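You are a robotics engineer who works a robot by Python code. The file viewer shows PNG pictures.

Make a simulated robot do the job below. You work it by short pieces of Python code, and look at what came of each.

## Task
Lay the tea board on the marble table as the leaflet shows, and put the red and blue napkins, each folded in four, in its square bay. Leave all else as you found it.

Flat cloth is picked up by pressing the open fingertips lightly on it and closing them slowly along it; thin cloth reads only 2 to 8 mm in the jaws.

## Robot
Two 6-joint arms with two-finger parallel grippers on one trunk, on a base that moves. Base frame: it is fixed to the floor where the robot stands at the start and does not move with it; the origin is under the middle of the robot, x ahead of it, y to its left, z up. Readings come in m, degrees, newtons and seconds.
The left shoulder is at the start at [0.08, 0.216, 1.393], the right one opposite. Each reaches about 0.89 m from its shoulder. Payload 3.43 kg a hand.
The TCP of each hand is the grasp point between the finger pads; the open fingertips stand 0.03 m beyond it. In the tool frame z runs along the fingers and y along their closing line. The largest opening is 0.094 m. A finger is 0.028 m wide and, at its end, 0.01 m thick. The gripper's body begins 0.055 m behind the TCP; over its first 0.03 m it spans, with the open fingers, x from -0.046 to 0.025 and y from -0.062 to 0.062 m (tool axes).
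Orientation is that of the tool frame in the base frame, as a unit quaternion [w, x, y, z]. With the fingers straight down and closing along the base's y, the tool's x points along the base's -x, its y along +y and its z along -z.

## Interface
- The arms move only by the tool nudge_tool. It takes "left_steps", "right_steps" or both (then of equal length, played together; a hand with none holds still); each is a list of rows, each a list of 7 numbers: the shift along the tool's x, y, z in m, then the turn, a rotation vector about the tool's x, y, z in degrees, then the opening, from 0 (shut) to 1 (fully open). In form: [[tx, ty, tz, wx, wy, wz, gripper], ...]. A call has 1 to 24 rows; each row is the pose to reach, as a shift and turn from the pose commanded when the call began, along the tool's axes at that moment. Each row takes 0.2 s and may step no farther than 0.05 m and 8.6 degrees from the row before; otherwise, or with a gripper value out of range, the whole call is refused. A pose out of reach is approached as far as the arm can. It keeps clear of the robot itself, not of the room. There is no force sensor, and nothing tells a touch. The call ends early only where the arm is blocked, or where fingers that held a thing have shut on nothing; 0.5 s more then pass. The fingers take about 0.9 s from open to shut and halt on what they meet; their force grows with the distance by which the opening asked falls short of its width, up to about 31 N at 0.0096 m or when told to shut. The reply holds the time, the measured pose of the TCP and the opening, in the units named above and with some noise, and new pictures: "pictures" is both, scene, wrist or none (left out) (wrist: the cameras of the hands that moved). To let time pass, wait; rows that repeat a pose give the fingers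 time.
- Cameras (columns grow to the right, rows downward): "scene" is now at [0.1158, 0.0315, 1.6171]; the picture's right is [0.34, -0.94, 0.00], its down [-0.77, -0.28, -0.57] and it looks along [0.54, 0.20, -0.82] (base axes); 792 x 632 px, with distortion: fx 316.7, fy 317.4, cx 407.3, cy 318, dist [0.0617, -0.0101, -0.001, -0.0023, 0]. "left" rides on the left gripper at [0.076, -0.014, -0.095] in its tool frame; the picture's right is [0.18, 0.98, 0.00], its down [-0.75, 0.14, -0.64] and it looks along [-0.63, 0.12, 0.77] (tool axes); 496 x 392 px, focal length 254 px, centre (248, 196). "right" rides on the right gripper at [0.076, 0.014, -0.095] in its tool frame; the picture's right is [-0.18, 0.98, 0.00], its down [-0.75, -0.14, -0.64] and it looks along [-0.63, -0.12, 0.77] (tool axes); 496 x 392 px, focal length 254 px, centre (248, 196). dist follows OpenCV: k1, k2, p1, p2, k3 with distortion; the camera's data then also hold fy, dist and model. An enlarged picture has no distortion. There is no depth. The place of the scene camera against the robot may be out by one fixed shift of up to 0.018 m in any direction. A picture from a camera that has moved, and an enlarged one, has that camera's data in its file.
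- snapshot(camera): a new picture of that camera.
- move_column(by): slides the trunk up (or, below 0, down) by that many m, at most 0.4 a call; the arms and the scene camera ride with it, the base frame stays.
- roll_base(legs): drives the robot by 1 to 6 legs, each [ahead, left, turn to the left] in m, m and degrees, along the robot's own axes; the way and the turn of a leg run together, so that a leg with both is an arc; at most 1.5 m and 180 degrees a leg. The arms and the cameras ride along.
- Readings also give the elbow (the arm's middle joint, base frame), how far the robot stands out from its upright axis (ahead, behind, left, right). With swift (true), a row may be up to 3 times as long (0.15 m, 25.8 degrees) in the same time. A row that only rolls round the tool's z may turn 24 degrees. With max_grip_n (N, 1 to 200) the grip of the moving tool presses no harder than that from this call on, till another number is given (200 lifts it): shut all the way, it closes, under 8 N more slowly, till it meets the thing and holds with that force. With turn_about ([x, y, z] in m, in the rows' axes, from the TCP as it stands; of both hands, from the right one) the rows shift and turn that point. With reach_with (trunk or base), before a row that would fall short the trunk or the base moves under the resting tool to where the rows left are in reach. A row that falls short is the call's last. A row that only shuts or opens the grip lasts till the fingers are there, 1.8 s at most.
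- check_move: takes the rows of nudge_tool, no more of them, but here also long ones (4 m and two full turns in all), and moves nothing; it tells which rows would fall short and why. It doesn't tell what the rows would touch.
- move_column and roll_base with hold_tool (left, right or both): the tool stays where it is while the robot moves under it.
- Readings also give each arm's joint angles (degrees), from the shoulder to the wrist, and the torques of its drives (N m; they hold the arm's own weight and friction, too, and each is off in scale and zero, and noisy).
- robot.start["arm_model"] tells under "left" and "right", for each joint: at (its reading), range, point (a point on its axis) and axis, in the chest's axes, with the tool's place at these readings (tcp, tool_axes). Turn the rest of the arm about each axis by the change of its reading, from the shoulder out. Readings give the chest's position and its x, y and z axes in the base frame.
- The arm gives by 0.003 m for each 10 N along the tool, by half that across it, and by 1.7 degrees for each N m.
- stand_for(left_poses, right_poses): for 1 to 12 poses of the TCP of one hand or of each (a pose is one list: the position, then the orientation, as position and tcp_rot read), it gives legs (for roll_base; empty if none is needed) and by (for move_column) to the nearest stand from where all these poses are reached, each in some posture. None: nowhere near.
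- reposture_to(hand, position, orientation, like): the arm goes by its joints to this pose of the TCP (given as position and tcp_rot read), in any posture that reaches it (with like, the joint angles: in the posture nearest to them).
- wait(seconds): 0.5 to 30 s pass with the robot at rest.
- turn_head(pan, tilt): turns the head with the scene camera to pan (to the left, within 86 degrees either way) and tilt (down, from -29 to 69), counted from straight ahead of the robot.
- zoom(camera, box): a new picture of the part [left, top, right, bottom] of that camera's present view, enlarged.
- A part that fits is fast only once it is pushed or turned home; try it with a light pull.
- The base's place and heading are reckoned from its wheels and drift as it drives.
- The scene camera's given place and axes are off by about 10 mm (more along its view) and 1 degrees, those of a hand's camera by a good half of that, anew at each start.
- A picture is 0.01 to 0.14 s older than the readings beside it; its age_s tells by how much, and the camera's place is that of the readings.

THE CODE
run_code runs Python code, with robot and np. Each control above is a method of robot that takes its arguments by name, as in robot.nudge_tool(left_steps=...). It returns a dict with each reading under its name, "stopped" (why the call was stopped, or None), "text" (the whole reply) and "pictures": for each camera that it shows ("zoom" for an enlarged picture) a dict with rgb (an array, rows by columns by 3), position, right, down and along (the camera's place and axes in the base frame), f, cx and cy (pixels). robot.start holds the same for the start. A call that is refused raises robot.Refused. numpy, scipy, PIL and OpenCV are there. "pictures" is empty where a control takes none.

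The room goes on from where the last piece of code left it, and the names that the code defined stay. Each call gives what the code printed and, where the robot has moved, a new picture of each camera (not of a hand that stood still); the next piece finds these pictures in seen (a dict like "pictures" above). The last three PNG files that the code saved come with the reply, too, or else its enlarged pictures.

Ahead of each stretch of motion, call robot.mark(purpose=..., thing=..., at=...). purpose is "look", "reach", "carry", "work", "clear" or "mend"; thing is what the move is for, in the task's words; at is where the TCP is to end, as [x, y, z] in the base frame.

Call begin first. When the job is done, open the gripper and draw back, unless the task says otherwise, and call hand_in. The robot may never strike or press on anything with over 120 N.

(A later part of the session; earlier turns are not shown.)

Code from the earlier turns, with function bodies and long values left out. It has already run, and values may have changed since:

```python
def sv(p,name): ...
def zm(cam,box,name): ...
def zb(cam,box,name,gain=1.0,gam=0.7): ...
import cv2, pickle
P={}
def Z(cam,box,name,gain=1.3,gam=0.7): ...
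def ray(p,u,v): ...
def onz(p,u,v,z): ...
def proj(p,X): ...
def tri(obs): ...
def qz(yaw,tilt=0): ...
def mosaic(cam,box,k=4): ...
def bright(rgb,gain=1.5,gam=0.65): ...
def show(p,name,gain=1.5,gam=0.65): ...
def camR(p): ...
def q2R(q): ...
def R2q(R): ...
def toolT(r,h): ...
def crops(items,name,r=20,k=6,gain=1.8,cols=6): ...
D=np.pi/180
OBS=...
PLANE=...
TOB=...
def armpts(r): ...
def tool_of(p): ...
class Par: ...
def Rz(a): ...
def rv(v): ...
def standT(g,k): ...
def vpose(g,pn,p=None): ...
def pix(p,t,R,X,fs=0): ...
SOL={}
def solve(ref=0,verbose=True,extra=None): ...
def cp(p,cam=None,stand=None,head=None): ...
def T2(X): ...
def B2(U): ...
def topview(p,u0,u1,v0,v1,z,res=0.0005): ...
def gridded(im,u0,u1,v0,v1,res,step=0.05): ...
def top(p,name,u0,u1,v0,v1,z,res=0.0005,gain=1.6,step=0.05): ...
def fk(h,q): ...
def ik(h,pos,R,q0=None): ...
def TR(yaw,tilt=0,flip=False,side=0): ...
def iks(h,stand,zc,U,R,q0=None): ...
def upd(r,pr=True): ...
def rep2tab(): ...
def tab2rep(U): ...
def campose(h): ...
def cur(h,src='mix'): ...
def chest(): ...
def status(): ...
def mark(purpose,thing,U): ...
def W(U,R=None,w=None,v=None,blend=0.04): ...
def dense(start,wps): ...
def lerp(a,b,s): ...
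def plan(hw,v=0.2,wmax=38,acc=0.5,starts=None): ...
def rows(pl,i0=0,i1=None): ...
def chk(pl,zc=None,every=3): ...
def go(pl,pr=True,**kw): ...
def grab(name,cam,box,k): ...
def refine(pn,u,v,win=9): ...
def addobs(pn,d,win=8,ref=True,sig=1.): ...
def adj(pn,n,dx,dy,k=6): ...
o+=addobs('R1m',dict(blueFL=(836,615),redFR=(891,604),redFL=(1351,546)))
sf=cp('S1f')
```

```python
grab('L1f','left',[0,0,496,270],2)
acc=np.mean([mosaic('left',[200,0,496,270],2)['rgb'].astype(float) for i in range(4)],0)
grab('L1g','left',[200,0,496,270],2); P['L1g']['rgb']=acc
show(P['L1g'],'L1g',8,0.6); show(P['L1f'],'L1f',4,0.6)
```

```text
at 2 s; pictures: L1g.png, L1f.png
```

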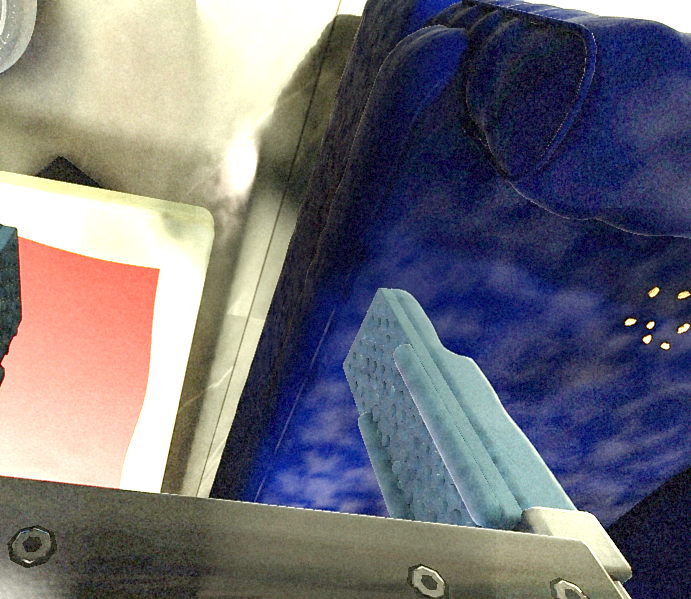

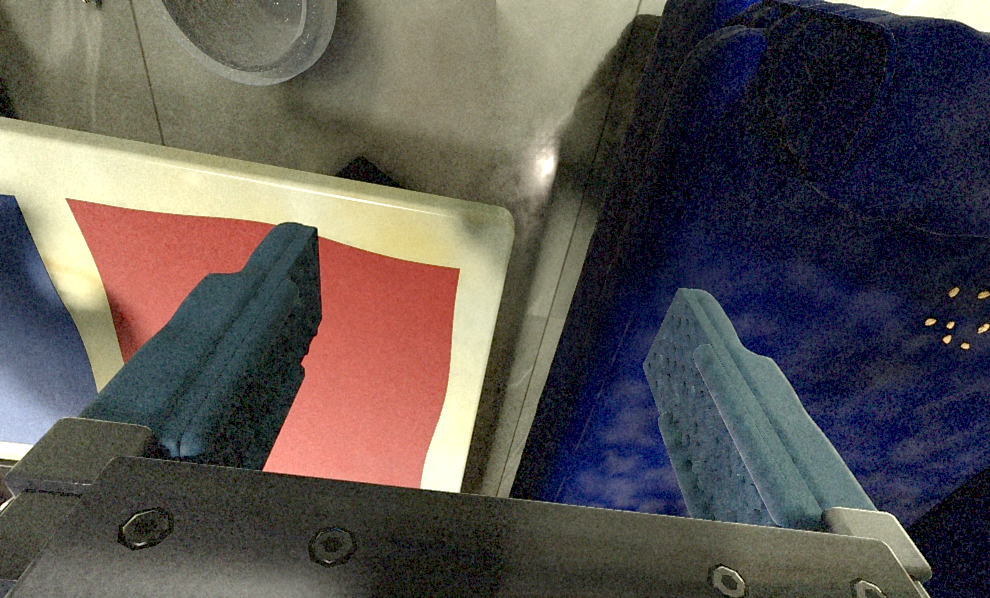

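```python
lg=cp('L1g'); f0=cp(P['fl_l'],'scene',0,0)
for z in (0,0.03,0.06,0.1,0.15): print('front edge',z,T2(onz(lg,366,2,z))[:2],T2(onz(lg,290,240,z))[:2],T2(onz(lg,209,497,z))[:2],'|',T2(onz(f0,384,412,z))[:2],T2(onz(f0,440,275,z))[:2])
for z in (0,0.1,0.3,0.45,0.55,0.62): print('end',z,T2(onz(lg,540,3,z))[:2],T2(onz(lg,688,22,z))[:2],'|',T2(onz(sf,380,352,z))[:2],T2(onz(f0,150,378,z))[:2], 'arm',T2(onz(lg,590,30,z))[:2],T2(onz(lg,512,180,z))[:2])
X,e=tri([(lg,630,322),(f0,127,115)]); print('seed',T2(X),e)
lf=cp('L1f')
for z in (0.15,0.2,0.25,0.3): print('bin',z,[T2(onz(lf,u,v,z))[:2].round(3).tolist() for u,v in [(265,85),(337,15),(157,5),(318,65)]])
for z in (0.1,0.2,0.3):
    Rh=Rz(-9.72*D); print(z,[(Rh@(onz(sf,u,v,z)-[0.0016,0.2048,0]))[:2].round(3).tolist() for u,v in [(582,775),(620,690),(629,654),(654,625),(700,622),(757,606),(830,618),(960,668),(1060,703),(1158,770),(1215,850),(1243,872),(1254,915),(1240,975)]])
```

```text
front edge 0 [0.3828 0.7389] [0.7873 0.739 ] [1.6629 0.7424] | [0.3847 0.7554] [0.6251 0.7585]
front edge 0.03 [0.3827 0.7307] [0.7753 0.7308] [1.6252 0.7341] | [0.3798 0.7413] [0.6158 0.7442]
front edge 0.06 [0.3826 0.7226] [0.7633 0.7226] [1.5875 0.7258] | [0.3749 0.7271] [0.6064 0.73  ]
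front edge 0.1 [0.3824 0.7116] [0.7473 0.7117] [1.5372 0.7148] | [0.3684 0.7082] [0.5939 0.711 ]
front edge 0.15 [0.3823 0.698 ] [0.7273 0.698 ] [1.4743 0.701 ] | [0.3603 0.6846] [0.5783 0.6873]
end 0 [0.3334 1.0129] [0.3118 1.2655] | [0.3725 0.9662] [0.3671 1.1686] arm [0.3504 1.1154] [0.5912 1.1276]
end 0.1 [0.3379 0.9588] [0.3184 1.1866] | [0.359  0.9197] [0.3519 1.0957] arm [0.3532 1.0513] [0.5704 1.0623]
end 0.3 [0.3468 0.8506] [0.3315 1.0289] | [0.3319 0.8267] [0.3215 0.9498] arm [0.3588 0.923 ] [0.5289 0.9316]
end 0.45 [0.3535 0.7694] [0.3414 0.9107] | [0.3116 0.757 ] [0.2987 0.8405] arm [0.363  0.8268] [0.4977 0.8336]
end 0.55 [0.358  0.7153] [0.348  0.8319] | [0.2981 0.7105] [0.2835 0.7676] arm [0.3658 0.7626] [0.4769 0.7682]
end 0.62 [0.3611 0.6775] [0.3526 0.7767] | [0.2886 0.678 ] [0.2729 0.7165] arm [0.3678 0.7177] [0.4624 0.7225]
seed [0.6191 1.0547 0.4841] [0.0008, 0.0008]
bin 0.15 [[0.583, 0.151], [0.478, 0.258], [0.512, 0.017], [0.543, 0.23]]
bin 0.2 [[0.571, 0.169], [0.472, 0.269], [0.504, 0.042], [0.533, 0.243]]
bin 0.25 [[0.56, 0.187], [0.467, 0.281], [0.496, 0.068], [0.524, 0.256]]
bin 0.3 [[0.548, 0.205], [0.461, 0.293], [0.489, 0.093], [0.515, 0.269]]
0.1 [[0.043, 0.311], [0.119, 0.308], [0.15, 0.313], [0.182, 0.301], [0.2, 0.257], [0.233, 0.208], [0.249, 0.133], [0.251, -0.007], [0.256, -0.11], [0.234, -0.215], [0.19, -0.28], [0.183, -0.308], [0.154, -0.324], [0.107, -0.32]]
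0.2 [[0.048, 0.291], [0.119, 0.288], [0.148, 0.294], [0.178, 0.282], [0.195, 0.241], [0.226, 0.195], [0.24, 0.125], [0.242, -0.005], [0.247, -0.102], [0.226, -0.199], [0.186, -0.26], [0.178, -0.286], [0.152, -0.301], [0.108, -0.298]]
0.3 [[0.053, 0.272], [0.119, 0.269], [0.146, 0.274], [0.174, 0.263], [0.19, 0.226], [0.218, 0.183], [0.231, 0.118], [0.234, -0.004], [0.238, -0.093], [0.219, -0.184], [0.181, -0.241], [0.174, -0.265], [0.15, -0.279], [0.109, -0.275]]
at 2 s; pictures: none, as the robot has not moved
```

```python
SG={'left':1,'right':-1}
def NR(h,tilt=0): return TR(0,tilt)@Rz(SG[h]*np.pi/2)
def tipW(Utip,R,**k): return W(np.array(Utip)-0.03*R[:,2],R,**k)
for n in ('redNL','redNR','redFL','redFR','blueNL','blueNR','blueFL','blueFR'): print(n,T2(SOL['p_'+n]))
pl=plan({'left':[W([0.665,0.432,0.98],NR('left'),0.055)],'right':[W([0.665,0.248,0.98],NR('right'),0.055)]},wmax=42)
chk(pl)
zt=0.698
for h,vv in (('left',0.432),('right',0.248),('left',0.152),('right',-0.031)):
    for U,t in (([0.665,vv,zt],0),([0.69,vv,zt+0.07],3),([0.73,vv,zt+0.105],8),([0.66,vv,zt+0.05],28),([0.615,vv,zt+0.018],45),([0.56,vv,zt+0.07],45)):
        R=NR(h,t); q0=[0,40,0,70,0,-100,90*SG[h]]
        print(h,U,iks(h,(0.035,0.2,0.2),1.19,np.array(U)-0.03*R[:,2],R,q0))
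```

```text
redNL [0.5439 0.4663 0.6985]
redNR [0.5407 0.216  0.6986]
redFL [0.796  0.4591 0.6985]
redFR [0.7931 0.2101 0.6984]
blueNL [0.5449 0.185  0.6986]
blueNR [ 0.5417 -0.0646  0.6986]
blueFL [0.7972 0.1786 0.6985]
blueFR [ 0.7935 -0.0706  0.6985]
left 14 rows
   1 [0.469 0.47  0.932] [8, 3, 0, 113, 0, -115, -16] 0.0014 elbow [0.167 0.425 1.033]
   2 [0.487 0.467 0.937] [7, 6, 0, 110, 0, -115, -22] 0.0022 elbow [0.185 0.427 1.036]
   3 [0.506 0.463 0.941] [6, 9, 0, 107, 0, -115, -29] 0.0025 elbow [0.203 0.428 1.04 ]
   4 [0.525 0.459 0.946] [6, 12, 0, 104, 0, -115, -37] 0.0022 elbow [0.222 0.428 1.045]
   5 [0.543 0.456 0.95 ] [5, 15, 0, 101, 0, -115, -44] 0.0012 elbow [0.241 0.429 1.052]
   8 [0.6   0.445 0.964] [3, 24, 0, 89, 0, -113, -66] 0.0 elbow [0.294 0.428 1.077]
   11 [0.653 0.434 0.977] [2, 33, 0, 77, 0, -110, -87] 0.0 elbow [0.341 0.425 1.109]
   13 [0.665 0.432 0.98 ] [1, 35, 0, 73, 0, -109, -92] 0.0 elbow [0.352 0.424 1.119]
right 14 rows
   2 [0.58  0.17  0.943] [-21, 25, 0, 84, 0, -109, 6] 0.0 elbow [0.289 0.055 1.081]
   5 [0.607 0.195 0.955] [-23, 31, 0, 76, 0, -107, -16] 0.0 elbow [0.317 0.072 1.103]
   8 [0.634 0.219 0.966] [-24, 38, 0, 66, 0, -104, -38] 0.0 elbow [0.344 0.09  1.13 ]
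   11 [0.659 0.243 0.977] [-25, 45, 0, 55, 0, -100, -60] 0.0 elbow [0.37  0.107 1.163]
   13 [0.665 0.248 0.98 ] [-25, 47, 0, 52, 0, -99, -65] 0.0 elbow [0.376 0.111 1.173]
every row is in reach
left [0.665, 0.432, 0.698] (array([ 15.,  41.,   0.,  13.,  75., -36., 172.]), np.float64(0.2533), array([0.371, 0.485, 0.942]))
left [0.69, 0.432, 0.768] (array([ 19.,  49.,   0.,  13.,  66., -53., 172.]), np.float64(0.2715), array([0.397, 0.513, 0.982]))
left [0.73, 0.432, 0.8029999999999999] (array([ 16.,  52.,   0.,  13.,  73., -45., 172.]), np.float64(0.2631), array([0.41 , 0.5  , 0.995]))
left [0.66, 0.432, 0.748] (array([ -5.,  15.,   0.,  99., 164.,  86.,  96.]), np.float64(0.0479), array([0.244, 0.404, 0.85 ]))
left [0.615, 0.432, 0.716] (array([ -5.,  -3.,   0., 108., 164.,  60., 102.]), np.float64(0.0372), array([0.13 , 0.414, 0.826]))
left [0.56, 0.432, 0.768] (array([ -7., -10.,   0., 125., 164.,  70., 100.]), np.float64(0.0381), array([0.088, 0.419, 0.827]))
right [0.665, 0.248, 0.698] (array([-25.,  47.,   0.,  42.,   0., -90., -64.]), np.float64(0.0), array([0.379, 0.111, 0.972]))
right [0.69, 0.248, 0.768] (array([-25.,  50.,   0.,  50.,  -1., -97., -65.]), np.float64(0.0), array([0.389, 0.113, 0.986]))
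right [0.73, 0.248, 0.8029999999999999] (array([-24.,  55.,   0.,  45.,  -3., -93., -66.]), np.float64(0.0), array([0.407, 0.116, 1.015]))
right [0.66, 0.248, 0.748] (array([-31.,  27.,   0.,  83., -14., -85., -61.]), np.float64(0.0), array([0.283, 0.086, 0.883]))
right [0.615, 0.248, 0.716] (array([-38.,  11.,   0.,  92., -28., -68., -50.]), np.float64(0.0), array([0.2  , 0.051, 0.842]))
right [0.56, 0.248, 0.768] (array([-43.,   7.,   0., 108., -30., -80., -51.]), np.float64(0.0), array([0.173, 0.039, 0.835]))
left [0.665, 0.152, 0.698] (array([-31.,  61.,   0.,  13., 164.,  76., 125.]), np.float64(0.0564), array([0.402, 0.245, 1.046]))
left [0.69, 0.152, 0.768] (array([-30.,  67.,   0.,  13., 164.,  82., 123.]), np.float64(0.0556), array([0.416, 0.243, 1.083]))
left [0.73, 0.152, 0.8029999999999999] (array([-28.,  70.,   0.,  13., 164.,  79., 122.]), np.float64(0.0453), array([0.426, 0.249, 1.103]))
left [0.66, 0.152, 0.748] (array([-32.,  27.,   0.,  82., 164.,  85., 120.]), np.float64(0.0056), array([0.282, 0.311, 0.884]))
left [0.615, 0.152, 0.716] (array([-38.,  12.,   0.,  92., 152.,  68., 130.]), np.float64(0.0), array([0.2  , 0.348, 0.843]))
left [0.56, 0.152, 0.768] (array([-44.,   7.,   0., 108., 151.,  80., 129.]), np.float64(0.0), array([0.173, 0.36 , 0.835]))
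right [0.665, -0.031, 0.698] (array([   2.,   33.,    0.,   68.,    0., -101.,  -92.]), np.float64(0.0), array([ 0.346, -0.022,  0.908]))
right [0.69, -0.031, 0.768] (array([   2.,   38.,    0.,   72.,    0., -107.,  -92.]), np.float64(0.0), array([ 0.367, -0.022,  0.927]))
right [0.73, -0.031, 0.8029999999999999] (array([   2.,   43.,    0.,   69.,    0., -104.,  -91.]), np.float64(0.0), array([ 0.389, -0.023,  0.95 ]))
right [0.66, -0.031, 0.748] (array([  2.,  15.,   0., 100.,   1., -88., -92.]), np.float64(0.0), array([ 0.248, -0.02 ,  0.851]))
right [0.615, -0.031, 0.716] (array([  3.,  -3.,   0., 110.,   2., -62., -93.]), np.float64(0.0), array([ 0.134, -0.016,  0.826]))
right [0.56, -0.031, 0.768] (array([  3.,  -9.,   0., 126.,   2., -71., -93.]), np.float64(0.0), array([ 0.093, -0.014,  0.827]))
at 2 s; pictures: scene
```

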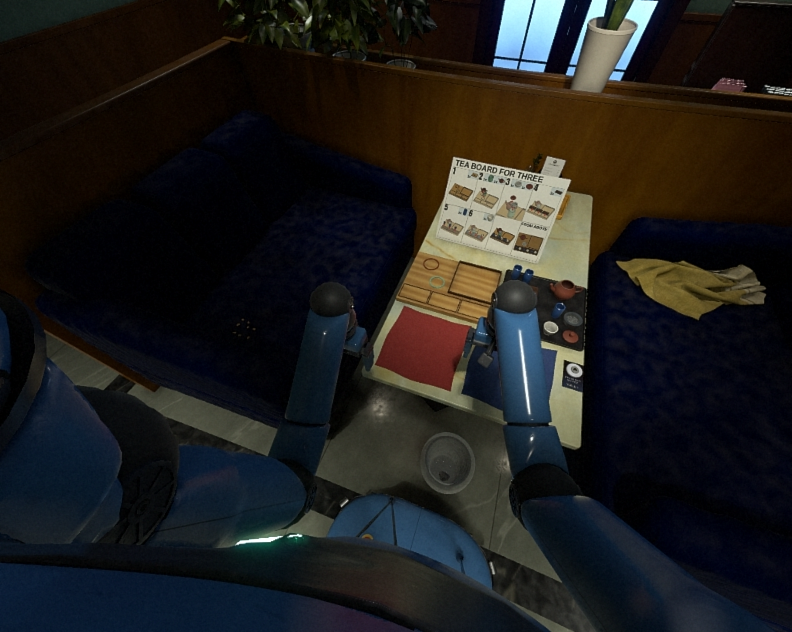

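```python
pl=plan({'left':[W([0.667,0.432,0.968],NR('left'),0.055)],'right':[W([0.667,0.248,0.968],NR('right'),0.055)]},wmax=42)
mark('reach','red napkin',[0.667,0.248,0.728])
go(pl)
grab('R2m','right',[0,0,496,290],3); grab('L2m','left',[0,0,496,290],3)
show(P['R2m'],'R2m',2);show(P['L2m'],'L2m',2.5)
```

```text
t 6.4 chest [0.0332 0.1986 1.3924] 0.17
  left [0.6658 0.4299 0.9696] read-cam [ 0.8 -0.7 -0.8] z [ 0.001  0.003 -1.   ] y [1.    0.001 0.001] w 0.0544 q [1.3, 35.2, 0.0, 71.5, -0.2, -106.7, -91.7] tq [1.11, 18.33, 0.97, 8.17, -0.01, 0.1, 0.06]
  right [0.6668 0.2456 0.968 ] read-cam [0.3 0.2 1.2] z [ 0.    -0.002 -1.   ] y [-1.     0.002 -0.   ] w 0.054 q [-25.3, 47.7, 0.0, 48.7, -0.1, -96.4, -64.5] tq [-0.22, 23.38, -0.33, 6.77, 0.0, -0.1, 0.07]
  err left [-0.8 -2.4  1.2] [ 0.18 -0.06  0.06]
  err right [-0.1 -2.2  0.6] [-0.1  -0.02 -0.14]
at 6 s; pictures: scene, right, left, R2m.png, L2m.png
```

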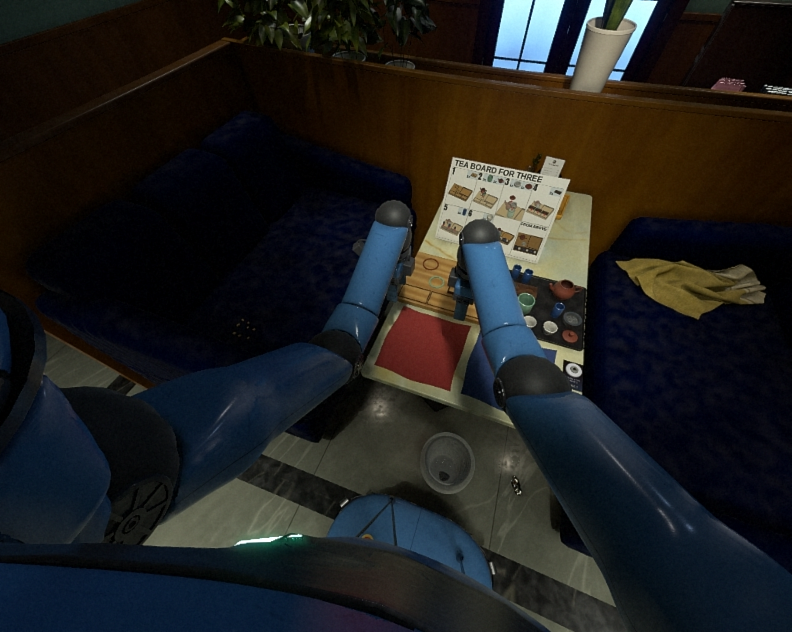

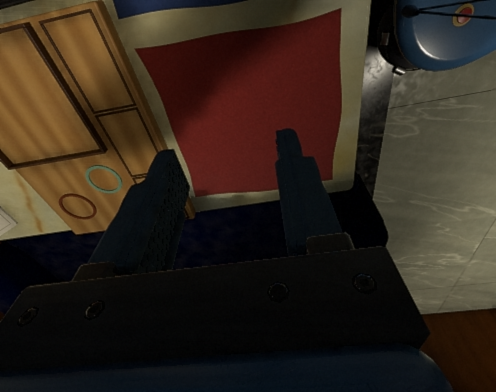

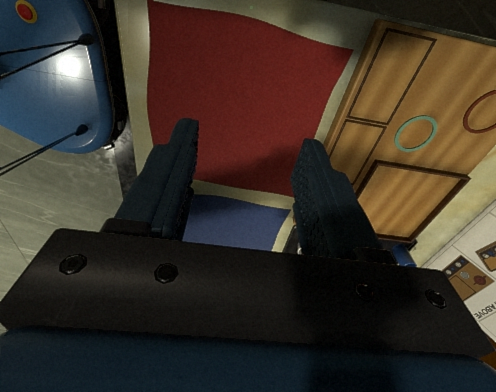

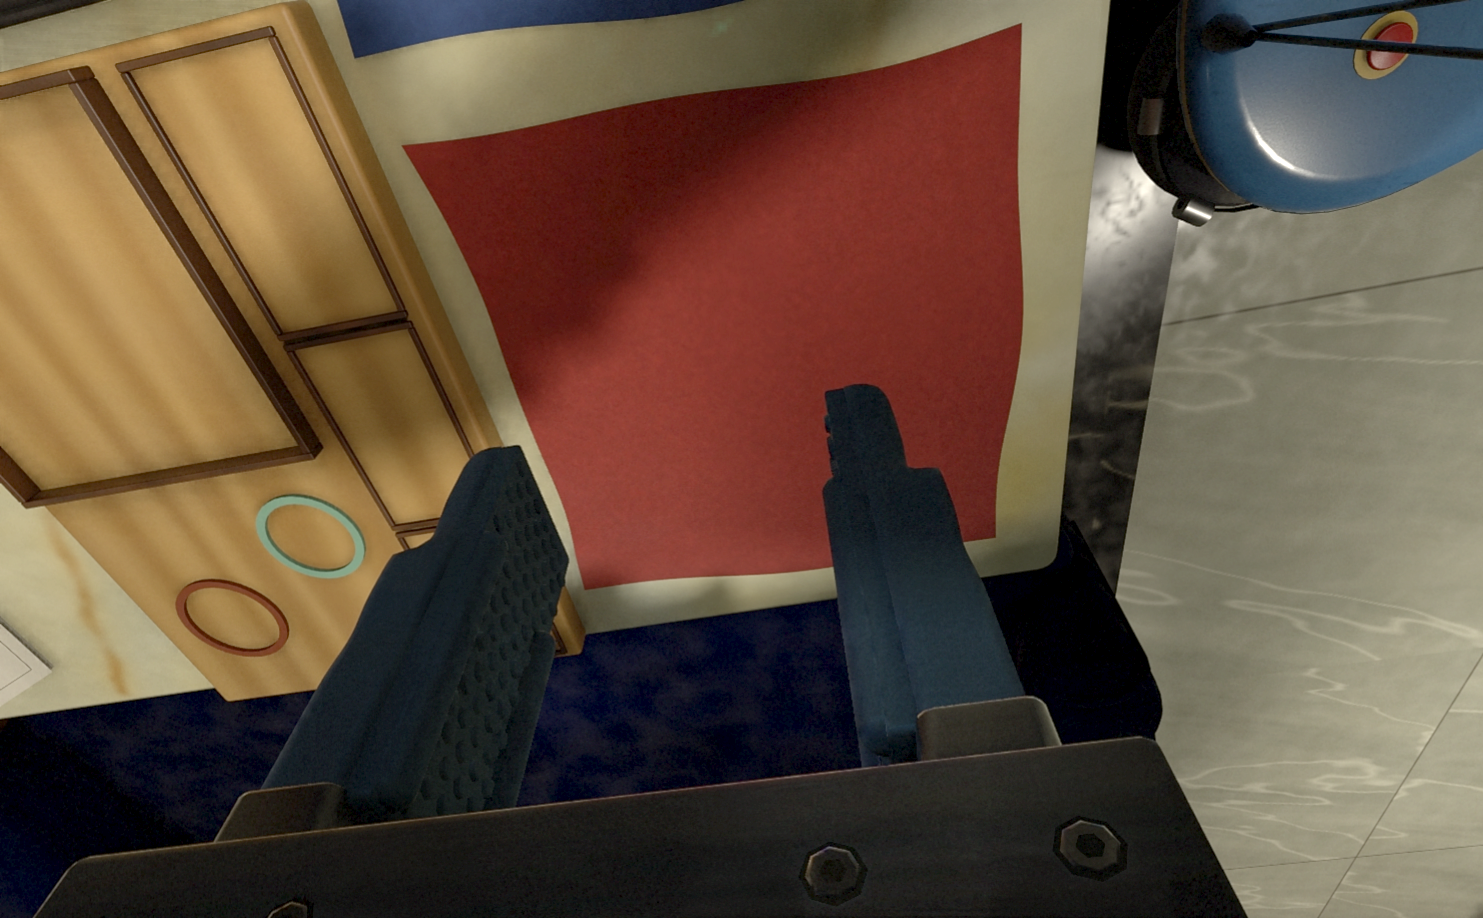

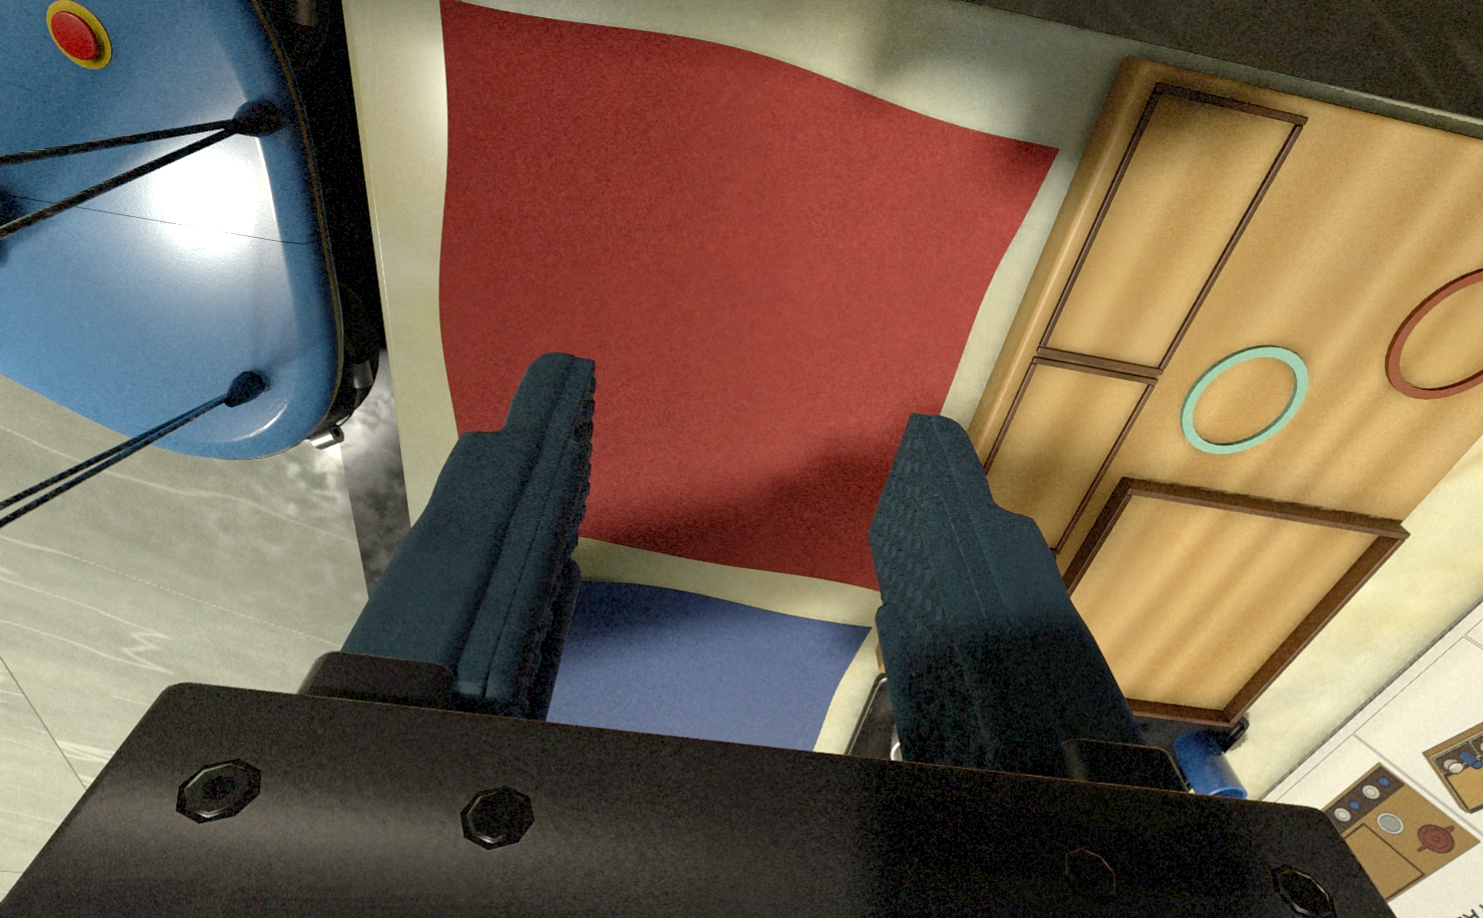

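```python
cur.__defaults__=('cam',)
o=addobs('R2m',dict(redFR=(401,146),redNR=(1022,23),redNL=(996,537),redFL=(584,589),blueFL=(355,57)))
o+=addobs('L2m',dict(redFL=(1059,149),blueFL=(872,627)))
o+=addobs('R2m',dict(slot3NR=(273,26),slot3FR=(116,66),bayFL=(26,506),leafL=(51,669)),ref=False)
o+=addobs('L2m',dict(slot1NL=(1156,83),slot1FL=(1307,118),bayFL=(1411,534),bayFR=(1228,724)),ref=False)
t=[('R2m',520,447,'tip',1,-1,.054),('R2m',569,560,'tip',-1,-1,.054),('R2m',824,392,'tip',1,1,.054),('L2m',594,361,'tip',1,-1,.0544),('L2m',911,414,'tip',1,1,.0544),('L2m',869,535,'tip',-1,1,.0544)]
crops(o+t,'c1',cols=7)
```

```text
at 6 s; pictures: c1.png
```

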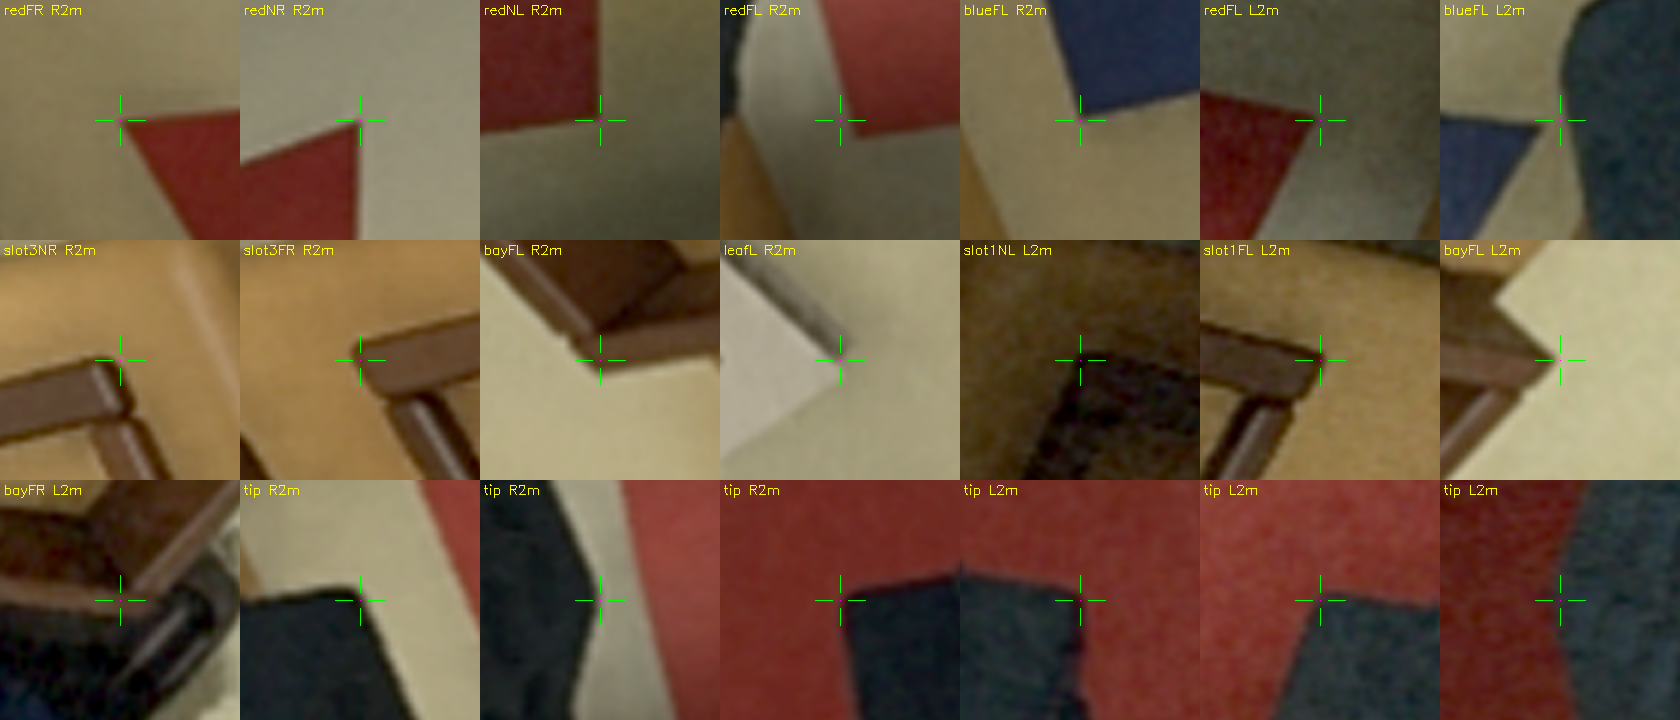

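```python
for a in [('R2m','redFL',16,20),('L2m','blueFL',-19,6),('R2m','slot3NR',-8,0),('R2m','slot3FR',-3,-3),('R2m','bayFL',-8,10),('R2m','leafL',0,10),('L2m','slot1NL',0,3),('L2m','slot1FL',0,6),('L2m','bayFR',6,18)]: adj(*a)
TOB+=[('R2m',519.5,444.5,'tip',1,-1,.054),('R2m',568.7,559,'tip',-1,-1,.054),('R2m',824,390.5,'tip',1,1,.054),('L2m',594,359.5,'tip',1,-1,.0544),('L2m',910.5,413,'tip',1,1,.0544),('L2m',867.5,535,'tip',-1,1,.0544)]
solve()
```

```text
cost 20.75430695309724
shift [ 0.0015 -0.011  -0.0061] [0.0059 0.0059 0.0067]
scene_t [0.0044 0.0022 0.0047] [0.0057 0.0052 0.0074]
scene_r [-0.0099  0.4613  0.4294] [0.1184 0.1147 0.104 ]
left_t [0.0001 0.0025 0.0042] [0.0002 0.0004 0.0012]
left_r [-0.4416 -0.1447  0.4149] [0.1218 0.0899 0.0936]
right_t [ 0.0104 -0.0028  0.0016] [0.0003 0.0004 0.0011]
right_r [-0.7347  0.065   0.2288] [0.1146 0.0959 0.0866]
scene_f [0.0002] [0.0034]
left_f [0.0023] [0.0027]
right_f [-0.0008] [0.0024]
tip [0.0135 0.0007 0.0299] [0.0002 0.0003 0.0005]
s1 [ 0.0243  0.0215 -0.0641] [0.0005 0.0003 0.0008]
s2 [ 0.0235  0.0395 -0.0637] [0.0012 0.0006 0.0011]
cap [0.0378] [0.0014]
zt [0.6977] [0.0013]
stand0 [ 0.  0. -0.] [0. 0. 0.]
stand1 [-0.0014 -0.0008  0.0006] [0.0008 0.0009 0.0014]
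p_bayFL [0.9842 0.4937 0.7309] [0.0019 0.0015 0.0016]
p_bayFR [1.0085 0.3314 0.7319] [0.0021 0.0013 0.0018]
p_blueFL [0.7577 0.3079 0.6988] [0.0011 0.0009 0.0014]
p_blueFR [0.7953 0.0612 0.6987] [0.0013 0.0009 0.0014]
p_blueNL [0.5076 0.2723 0.6987] [0.0008 0.0007 0.0014]
p_blueNR [0.5455 0.0257 0.6988] [0.0007 0.0006 0.0013]
p_cardFL [0.7723 0.0357 0.6981] [0.0012 0.0008 0.0014]
p_cardNL [0.6794 0.02   0.6981] [0.001  0.0007 0.0014]
p_knob [0.8587 0.0414 0.7285] [0.0016 0.0009 0.0018]
p_leafL [1.081  0.6434 0.7044] [0.0034 0.0025 0.0029]
p_leafR [1.1422 0.2281 0.7008] [0.0052 0.0015 0.0045]
p_redFL [0.7107 0.5844 0.6987] [0.0012 0.0014 0.0013]
p_redFR [0.7488 0.338  0.6986] [0.0011 0.0009 0.0014]
p_redNL [0.4603 0.5495 0.6986] [0.0011 0.0012 0.0013]
p_redNR [0.4984 0.3021 0.6987] [0.0008 0.0007 0.0013]
p_sFR [0.9917 0.1921 0.735 ] [0.0039 0.0012 0.0038]
p_slot1FL [0.7846 0.6264 0.7225] [0.0015 0.0015 0.0016]
p_slot1NL [0.7226 0.6161 0.7219] [0.0013 0.0014 0.0015]
p_slot3FR [0.8374 0.3062 0.721 ] [0.0015 0.001  0.0017]
p_slot3NR [0.7751 0.2958 0.7206] [0.0012 0.0009 0.0016]
p_spout [1.0068 0.1584 0.7568] [0.0039 0.0012 0.0037]
[]
at 6 s; pictures: none, as the robot has not moved
```

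```python
mark('reach','red napkin',[0.667,0.248,0.728])
upd(robot.move_column(by=-0.2))
grab('R3m','right',[0,0,496,290],3); grab('L3m','left',[0,0,496,290],3); grab('S3m','scene',[350,150,680,400],4)
show(P['R3m'],'R3m',2);show(P['L3m'],'L3m',2.5);show(P['S3m'],'S3m',1.5)
```

```text
t 9.4 chest [0.0332 0.1978 1.1928] 0.23
  left [0.6665 0.4297 0.7704] read-cam [ 0.9 -0.8 -0.9] z [ 0.001  0.003 -1.   ] y [1.    0.002 0.001] w 0.0544 q [1.3, 35.5, 0.0, 71.2, -0.2, -106.6, -91.7] tq [0.89, 17.88, 0.87, 8.31, 0.04, 0.24, 0.1]
  right [0.6667 0.2451 0.7682] read-cam [0.1 0.3 1.2] z [ 0.001 -0.001 -1.   ] y [-1.     0.002 -0.001] w 0.054 q [-25.3, 47.6, 0.0, 48.8, -0.1, -96.4, -64.5] tq [-0.24, 22.79, -0.34, 6.46, 0.0, -0.02, 0.07]
at 9 s; pictures: scene, right, left, R3m.png, L3m.png, S3m.png
```

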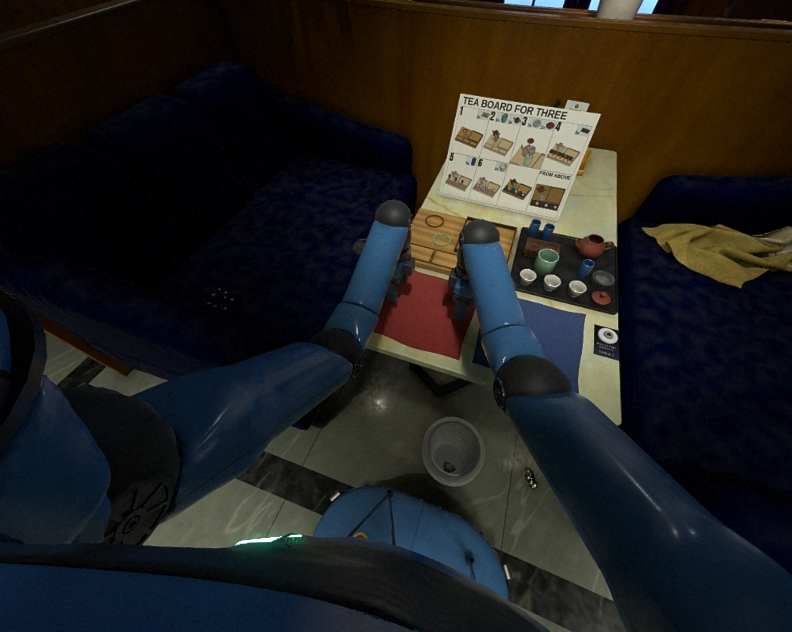

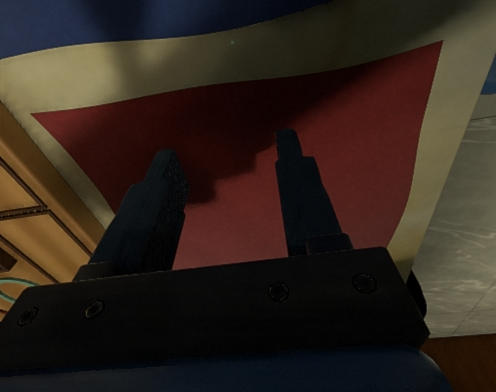

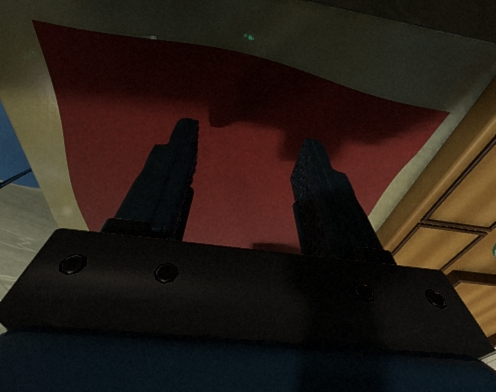

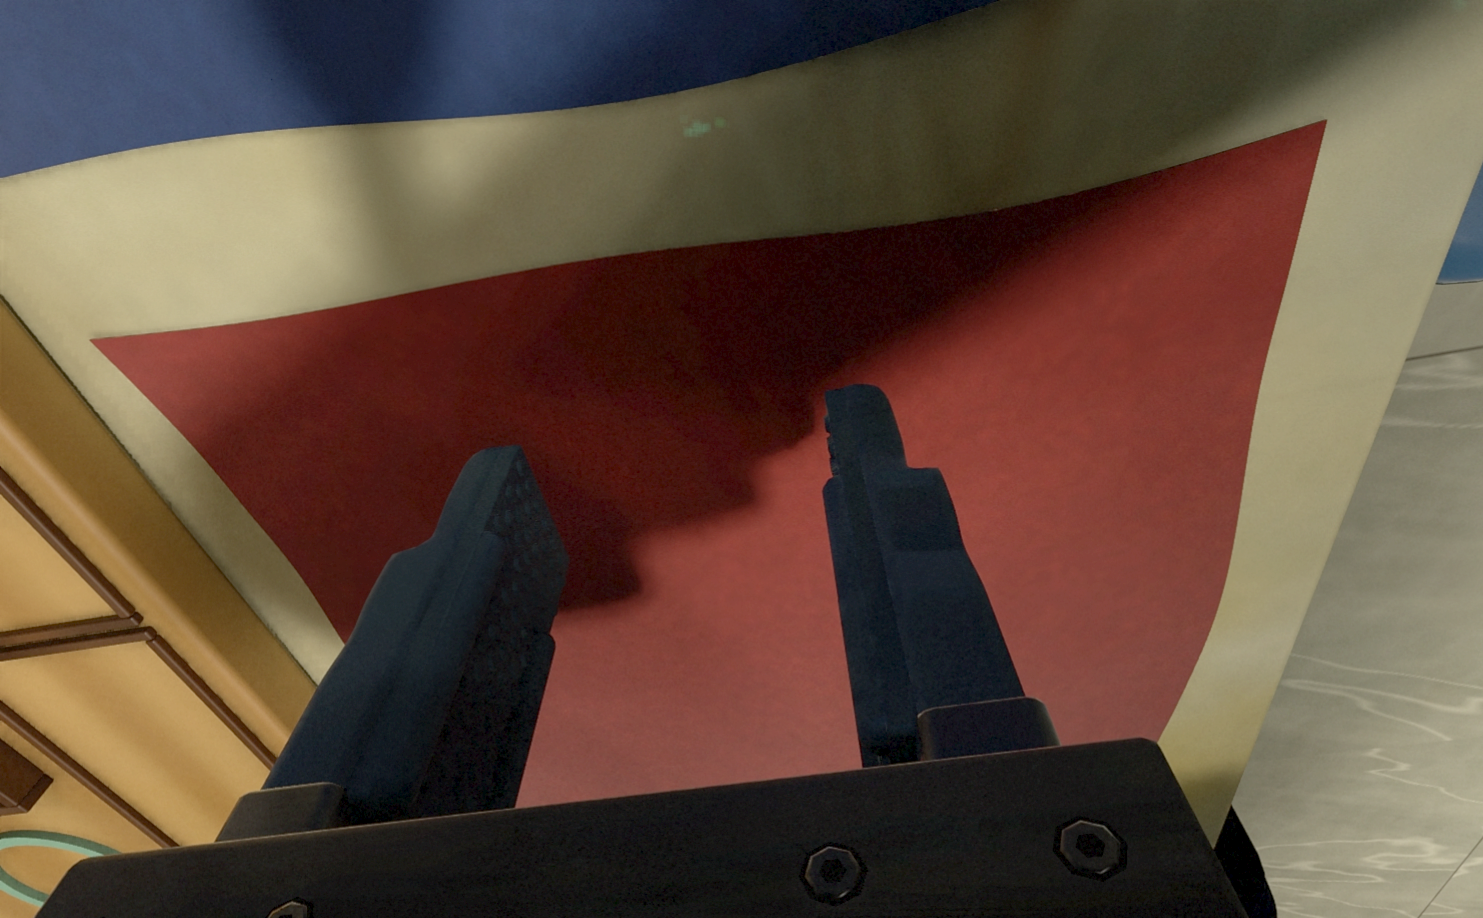

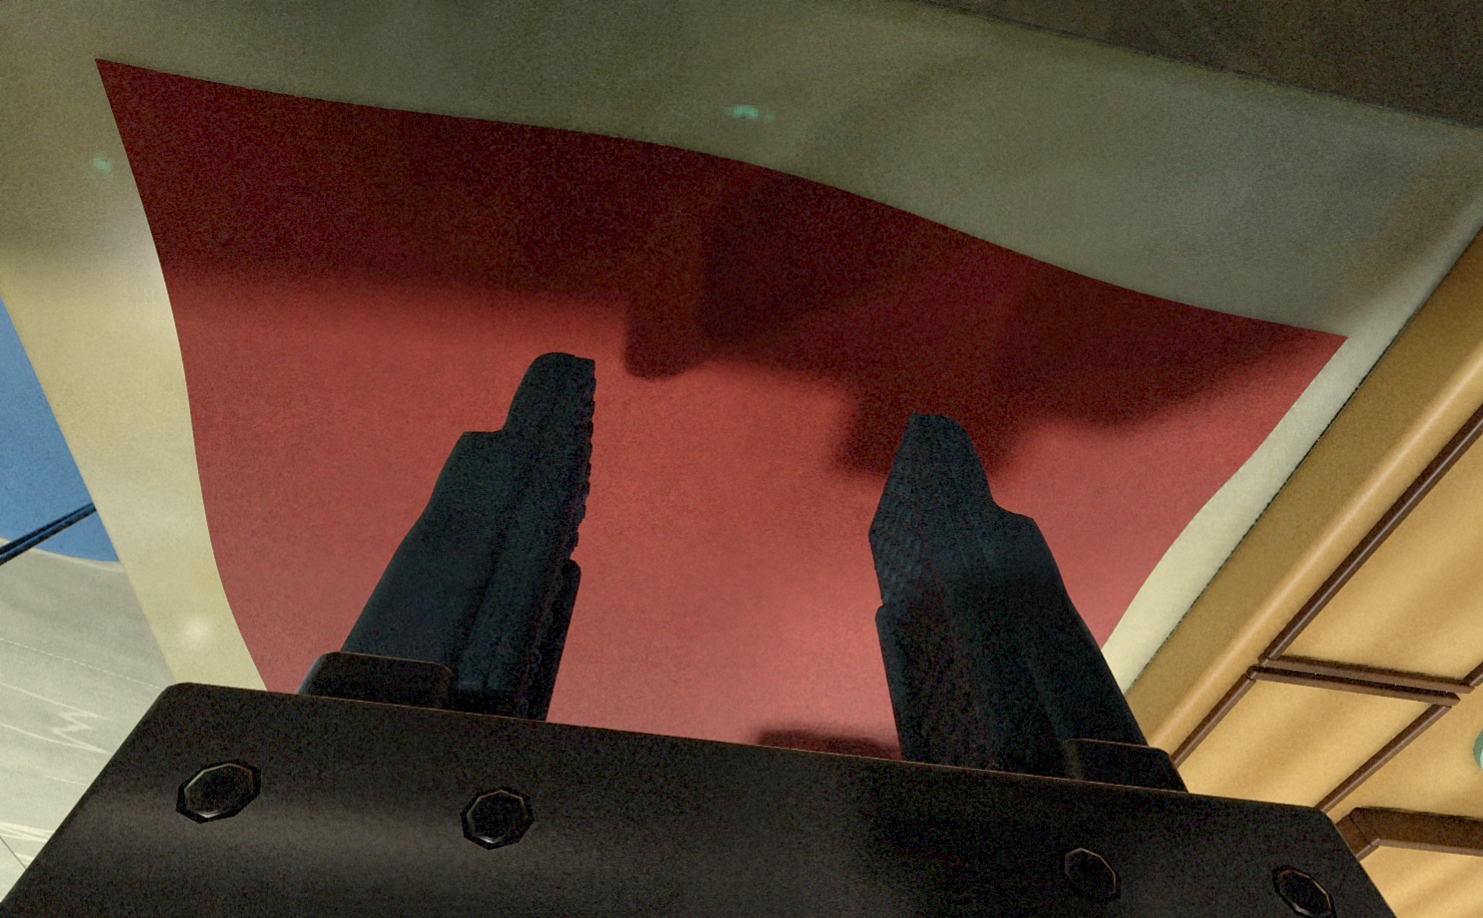

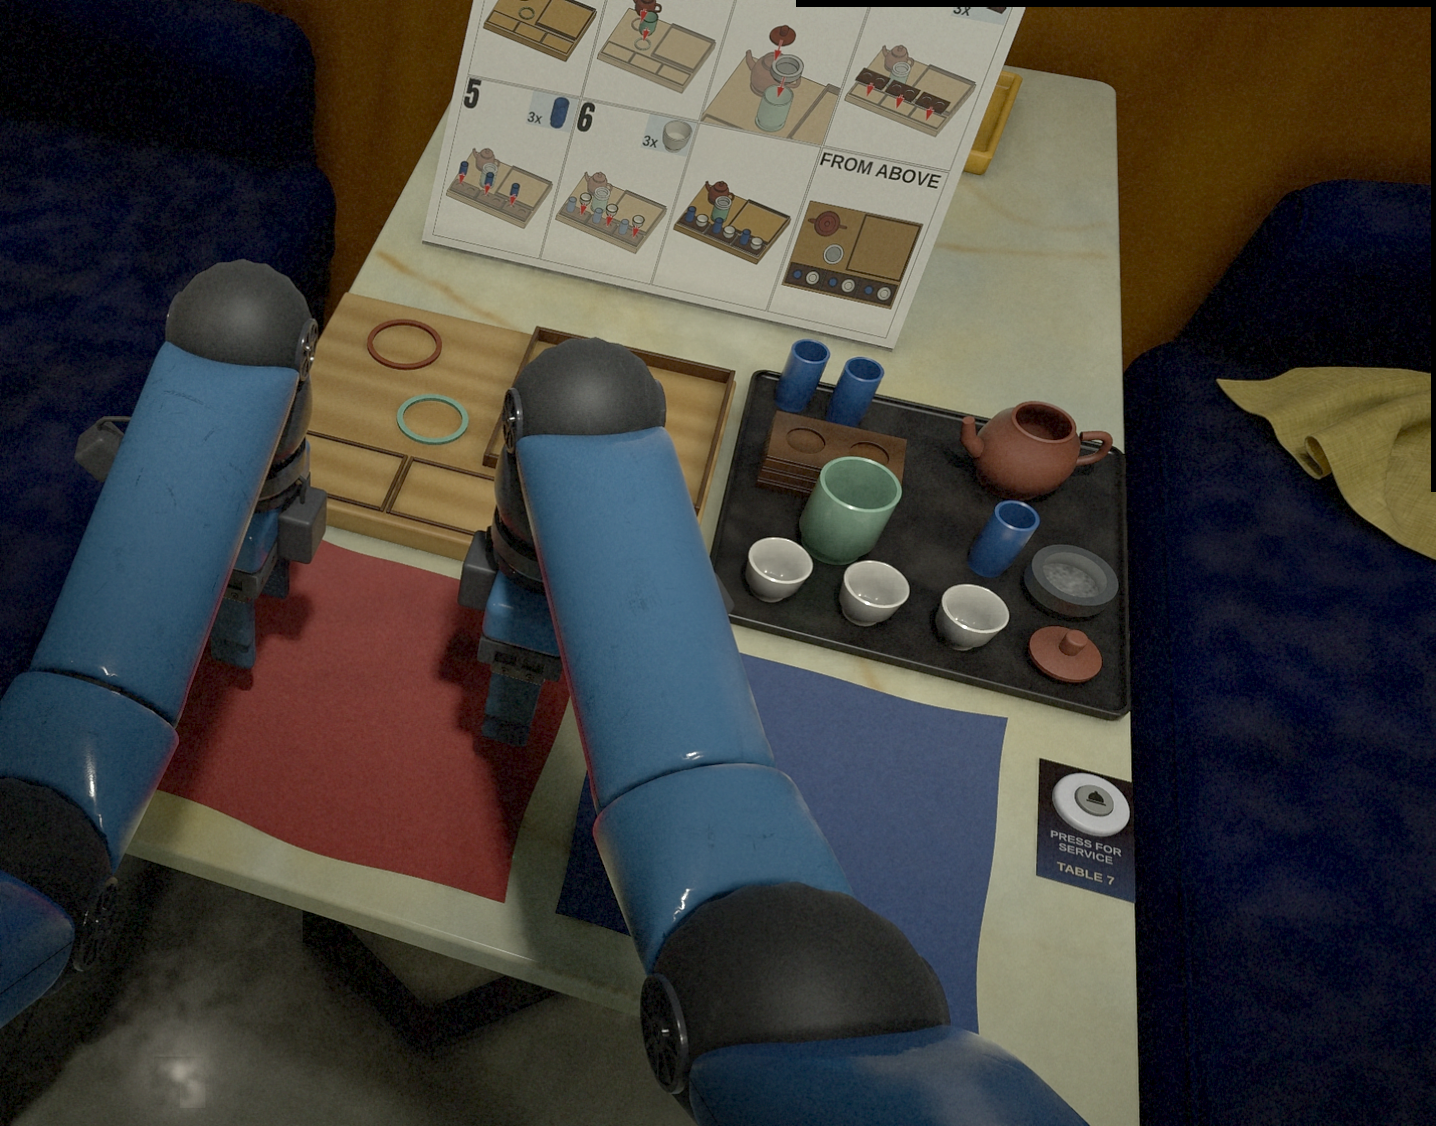

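```python
o=addobs('R3m',dict(redFR=(89,339),redNR=(1327,120)),win=12,sig=1.5)
o+=addobs('L3m',dict(redNL=(95,59),redFL=(1348,336)),win=12,sig=1.5)
o+=addobs('S3m',dict(redNR=(503,902),blueNL=(555,912),blueFR=(1008,717),cardFL=(1040,758),cardNL=(1036,875)),win=6)
o+=addobs('S3m',dict(knob=(1076,636),spout=(968,420),bayFL=(536,326),bayFR=(736,371),sFR=(908,438),leafL=(422,240),leafR=(891,346)),ref=False)
crops(o,'c1',cols=8)
solve(verbose=False); print(SOL['zt'])
for n in ('redNL','redNR','redFL','redFR','blueNL','blueNR','blueFL','blueFR'): print(n,T2(SOL['p_'+n]))
status()
```

```text
[0.6985]
redNL [0.5444 0.4651 0.6997]
redNR [0.5414 0.2154 0.6993]
redFL [0.7972 0.4585 0.6995]
redFR [0.7939 0.2095 0.6994]
blueNL [0.5455 0.1846 0.6995]
blueNR [ 0.5421 -0.0646  0.6995]
blueFL [0.7977 0.1783 0.6996]
blueFR [ 0.794  -0.0709  0.6995]
t 9.4 chest [0.0332 0.1978 1.1928] 0.2
  left [0.6666 0.4294 0.7704] read-cam [ 0.9 -0.8 -0.9] z [ 0.001  0.003 -1.   ] y [1.    0.002 0.001] w 0.0544 q [1.3, 35.5, 0.0, 71.2, -0.2, -106.6, -91.7] tq [0.89, 17.88, 0.87, 8.31, 0.04, 0.24, 0.1]
  right [0.6668 0.2449 0.7682] read-cam [0.1 0.3 1.2] z [ 0.001 -0.001 -1.   ] y [-1.     0.002 -0.001] w 0.054 q [-25.3, 47.6, 0.0, 48.8, -0.1, -96.4, -64.5] tq [-0.24, 22.79, -0.34, 6.46, 0.0, -0.02, 0.07]
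at 9 s; pictures: c1.png
```

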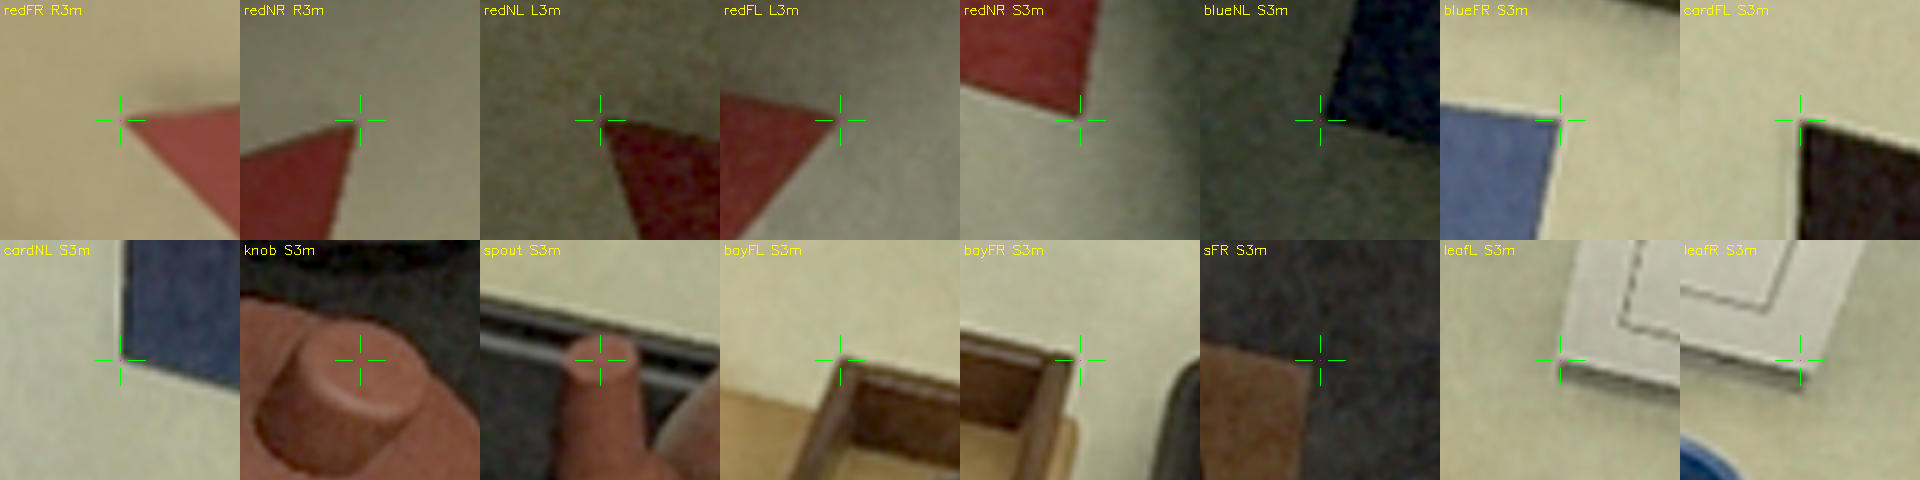

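```python
for a in [('S3m','knob',3,0),('S3m','spout',0,-3),('S3m','bayFL',0,-6),('S3m','bayFR',-4,-3),('S3m','sFR',-6,6),('S3m','leafL',0,3),('S3m','leafR',8,10)]: adj(*a)
solve(verbose=False)
pl=plan({'left':[W([0.669,0.432,0.737],NR('left')),W([0.669,0.432,0.7275],v=0.025)],'right':[W([0.6665,0.246,0.737],NR('right')),W([0.6665,0.246,0.7275],v=0.025)]},v=0.08)
mark('reach','red napkin',[0.6665,0.246,0.7275])
go(pl);
```

```text
t 10.8 chest [0.0317 0.1975 1.193 ] 0.21
  left [0.669  0.4316 0.7321] read-cam [ 0.9 -0.7 -0.8] z [ 0.003  0.004 -1.   ] y [1.    0.001 0.003] w 0.0544 q [1.5, 35.2, 0.0, 64.6, -0.2, -99.7, -91.9] tq [0.43, 13.43, 1.01, 5.69, 0.22, 0.11, 0.09]
  right [0.6663 0.246  0.7301] read-cam [0.2 0.3 1.1] z [-0.001  0.005 -1.   ] y [-1.     0.002  0.001] w 0.054 q [-25.2, 48.8, 0.0, 39.4, 0.3, -88.3, -64.5] tq [-0.05, 20.18, -0.39, 5.49, 0.03, 0.18, 0.05]
  err left [ 0.  -0.4  4.6] [ 0.25 -0.15  0.08]
  err right [-0.2  0.   2.6] [ 0.3   0.07 -0.12]
at 11 s; pictures: scene, right, left
```

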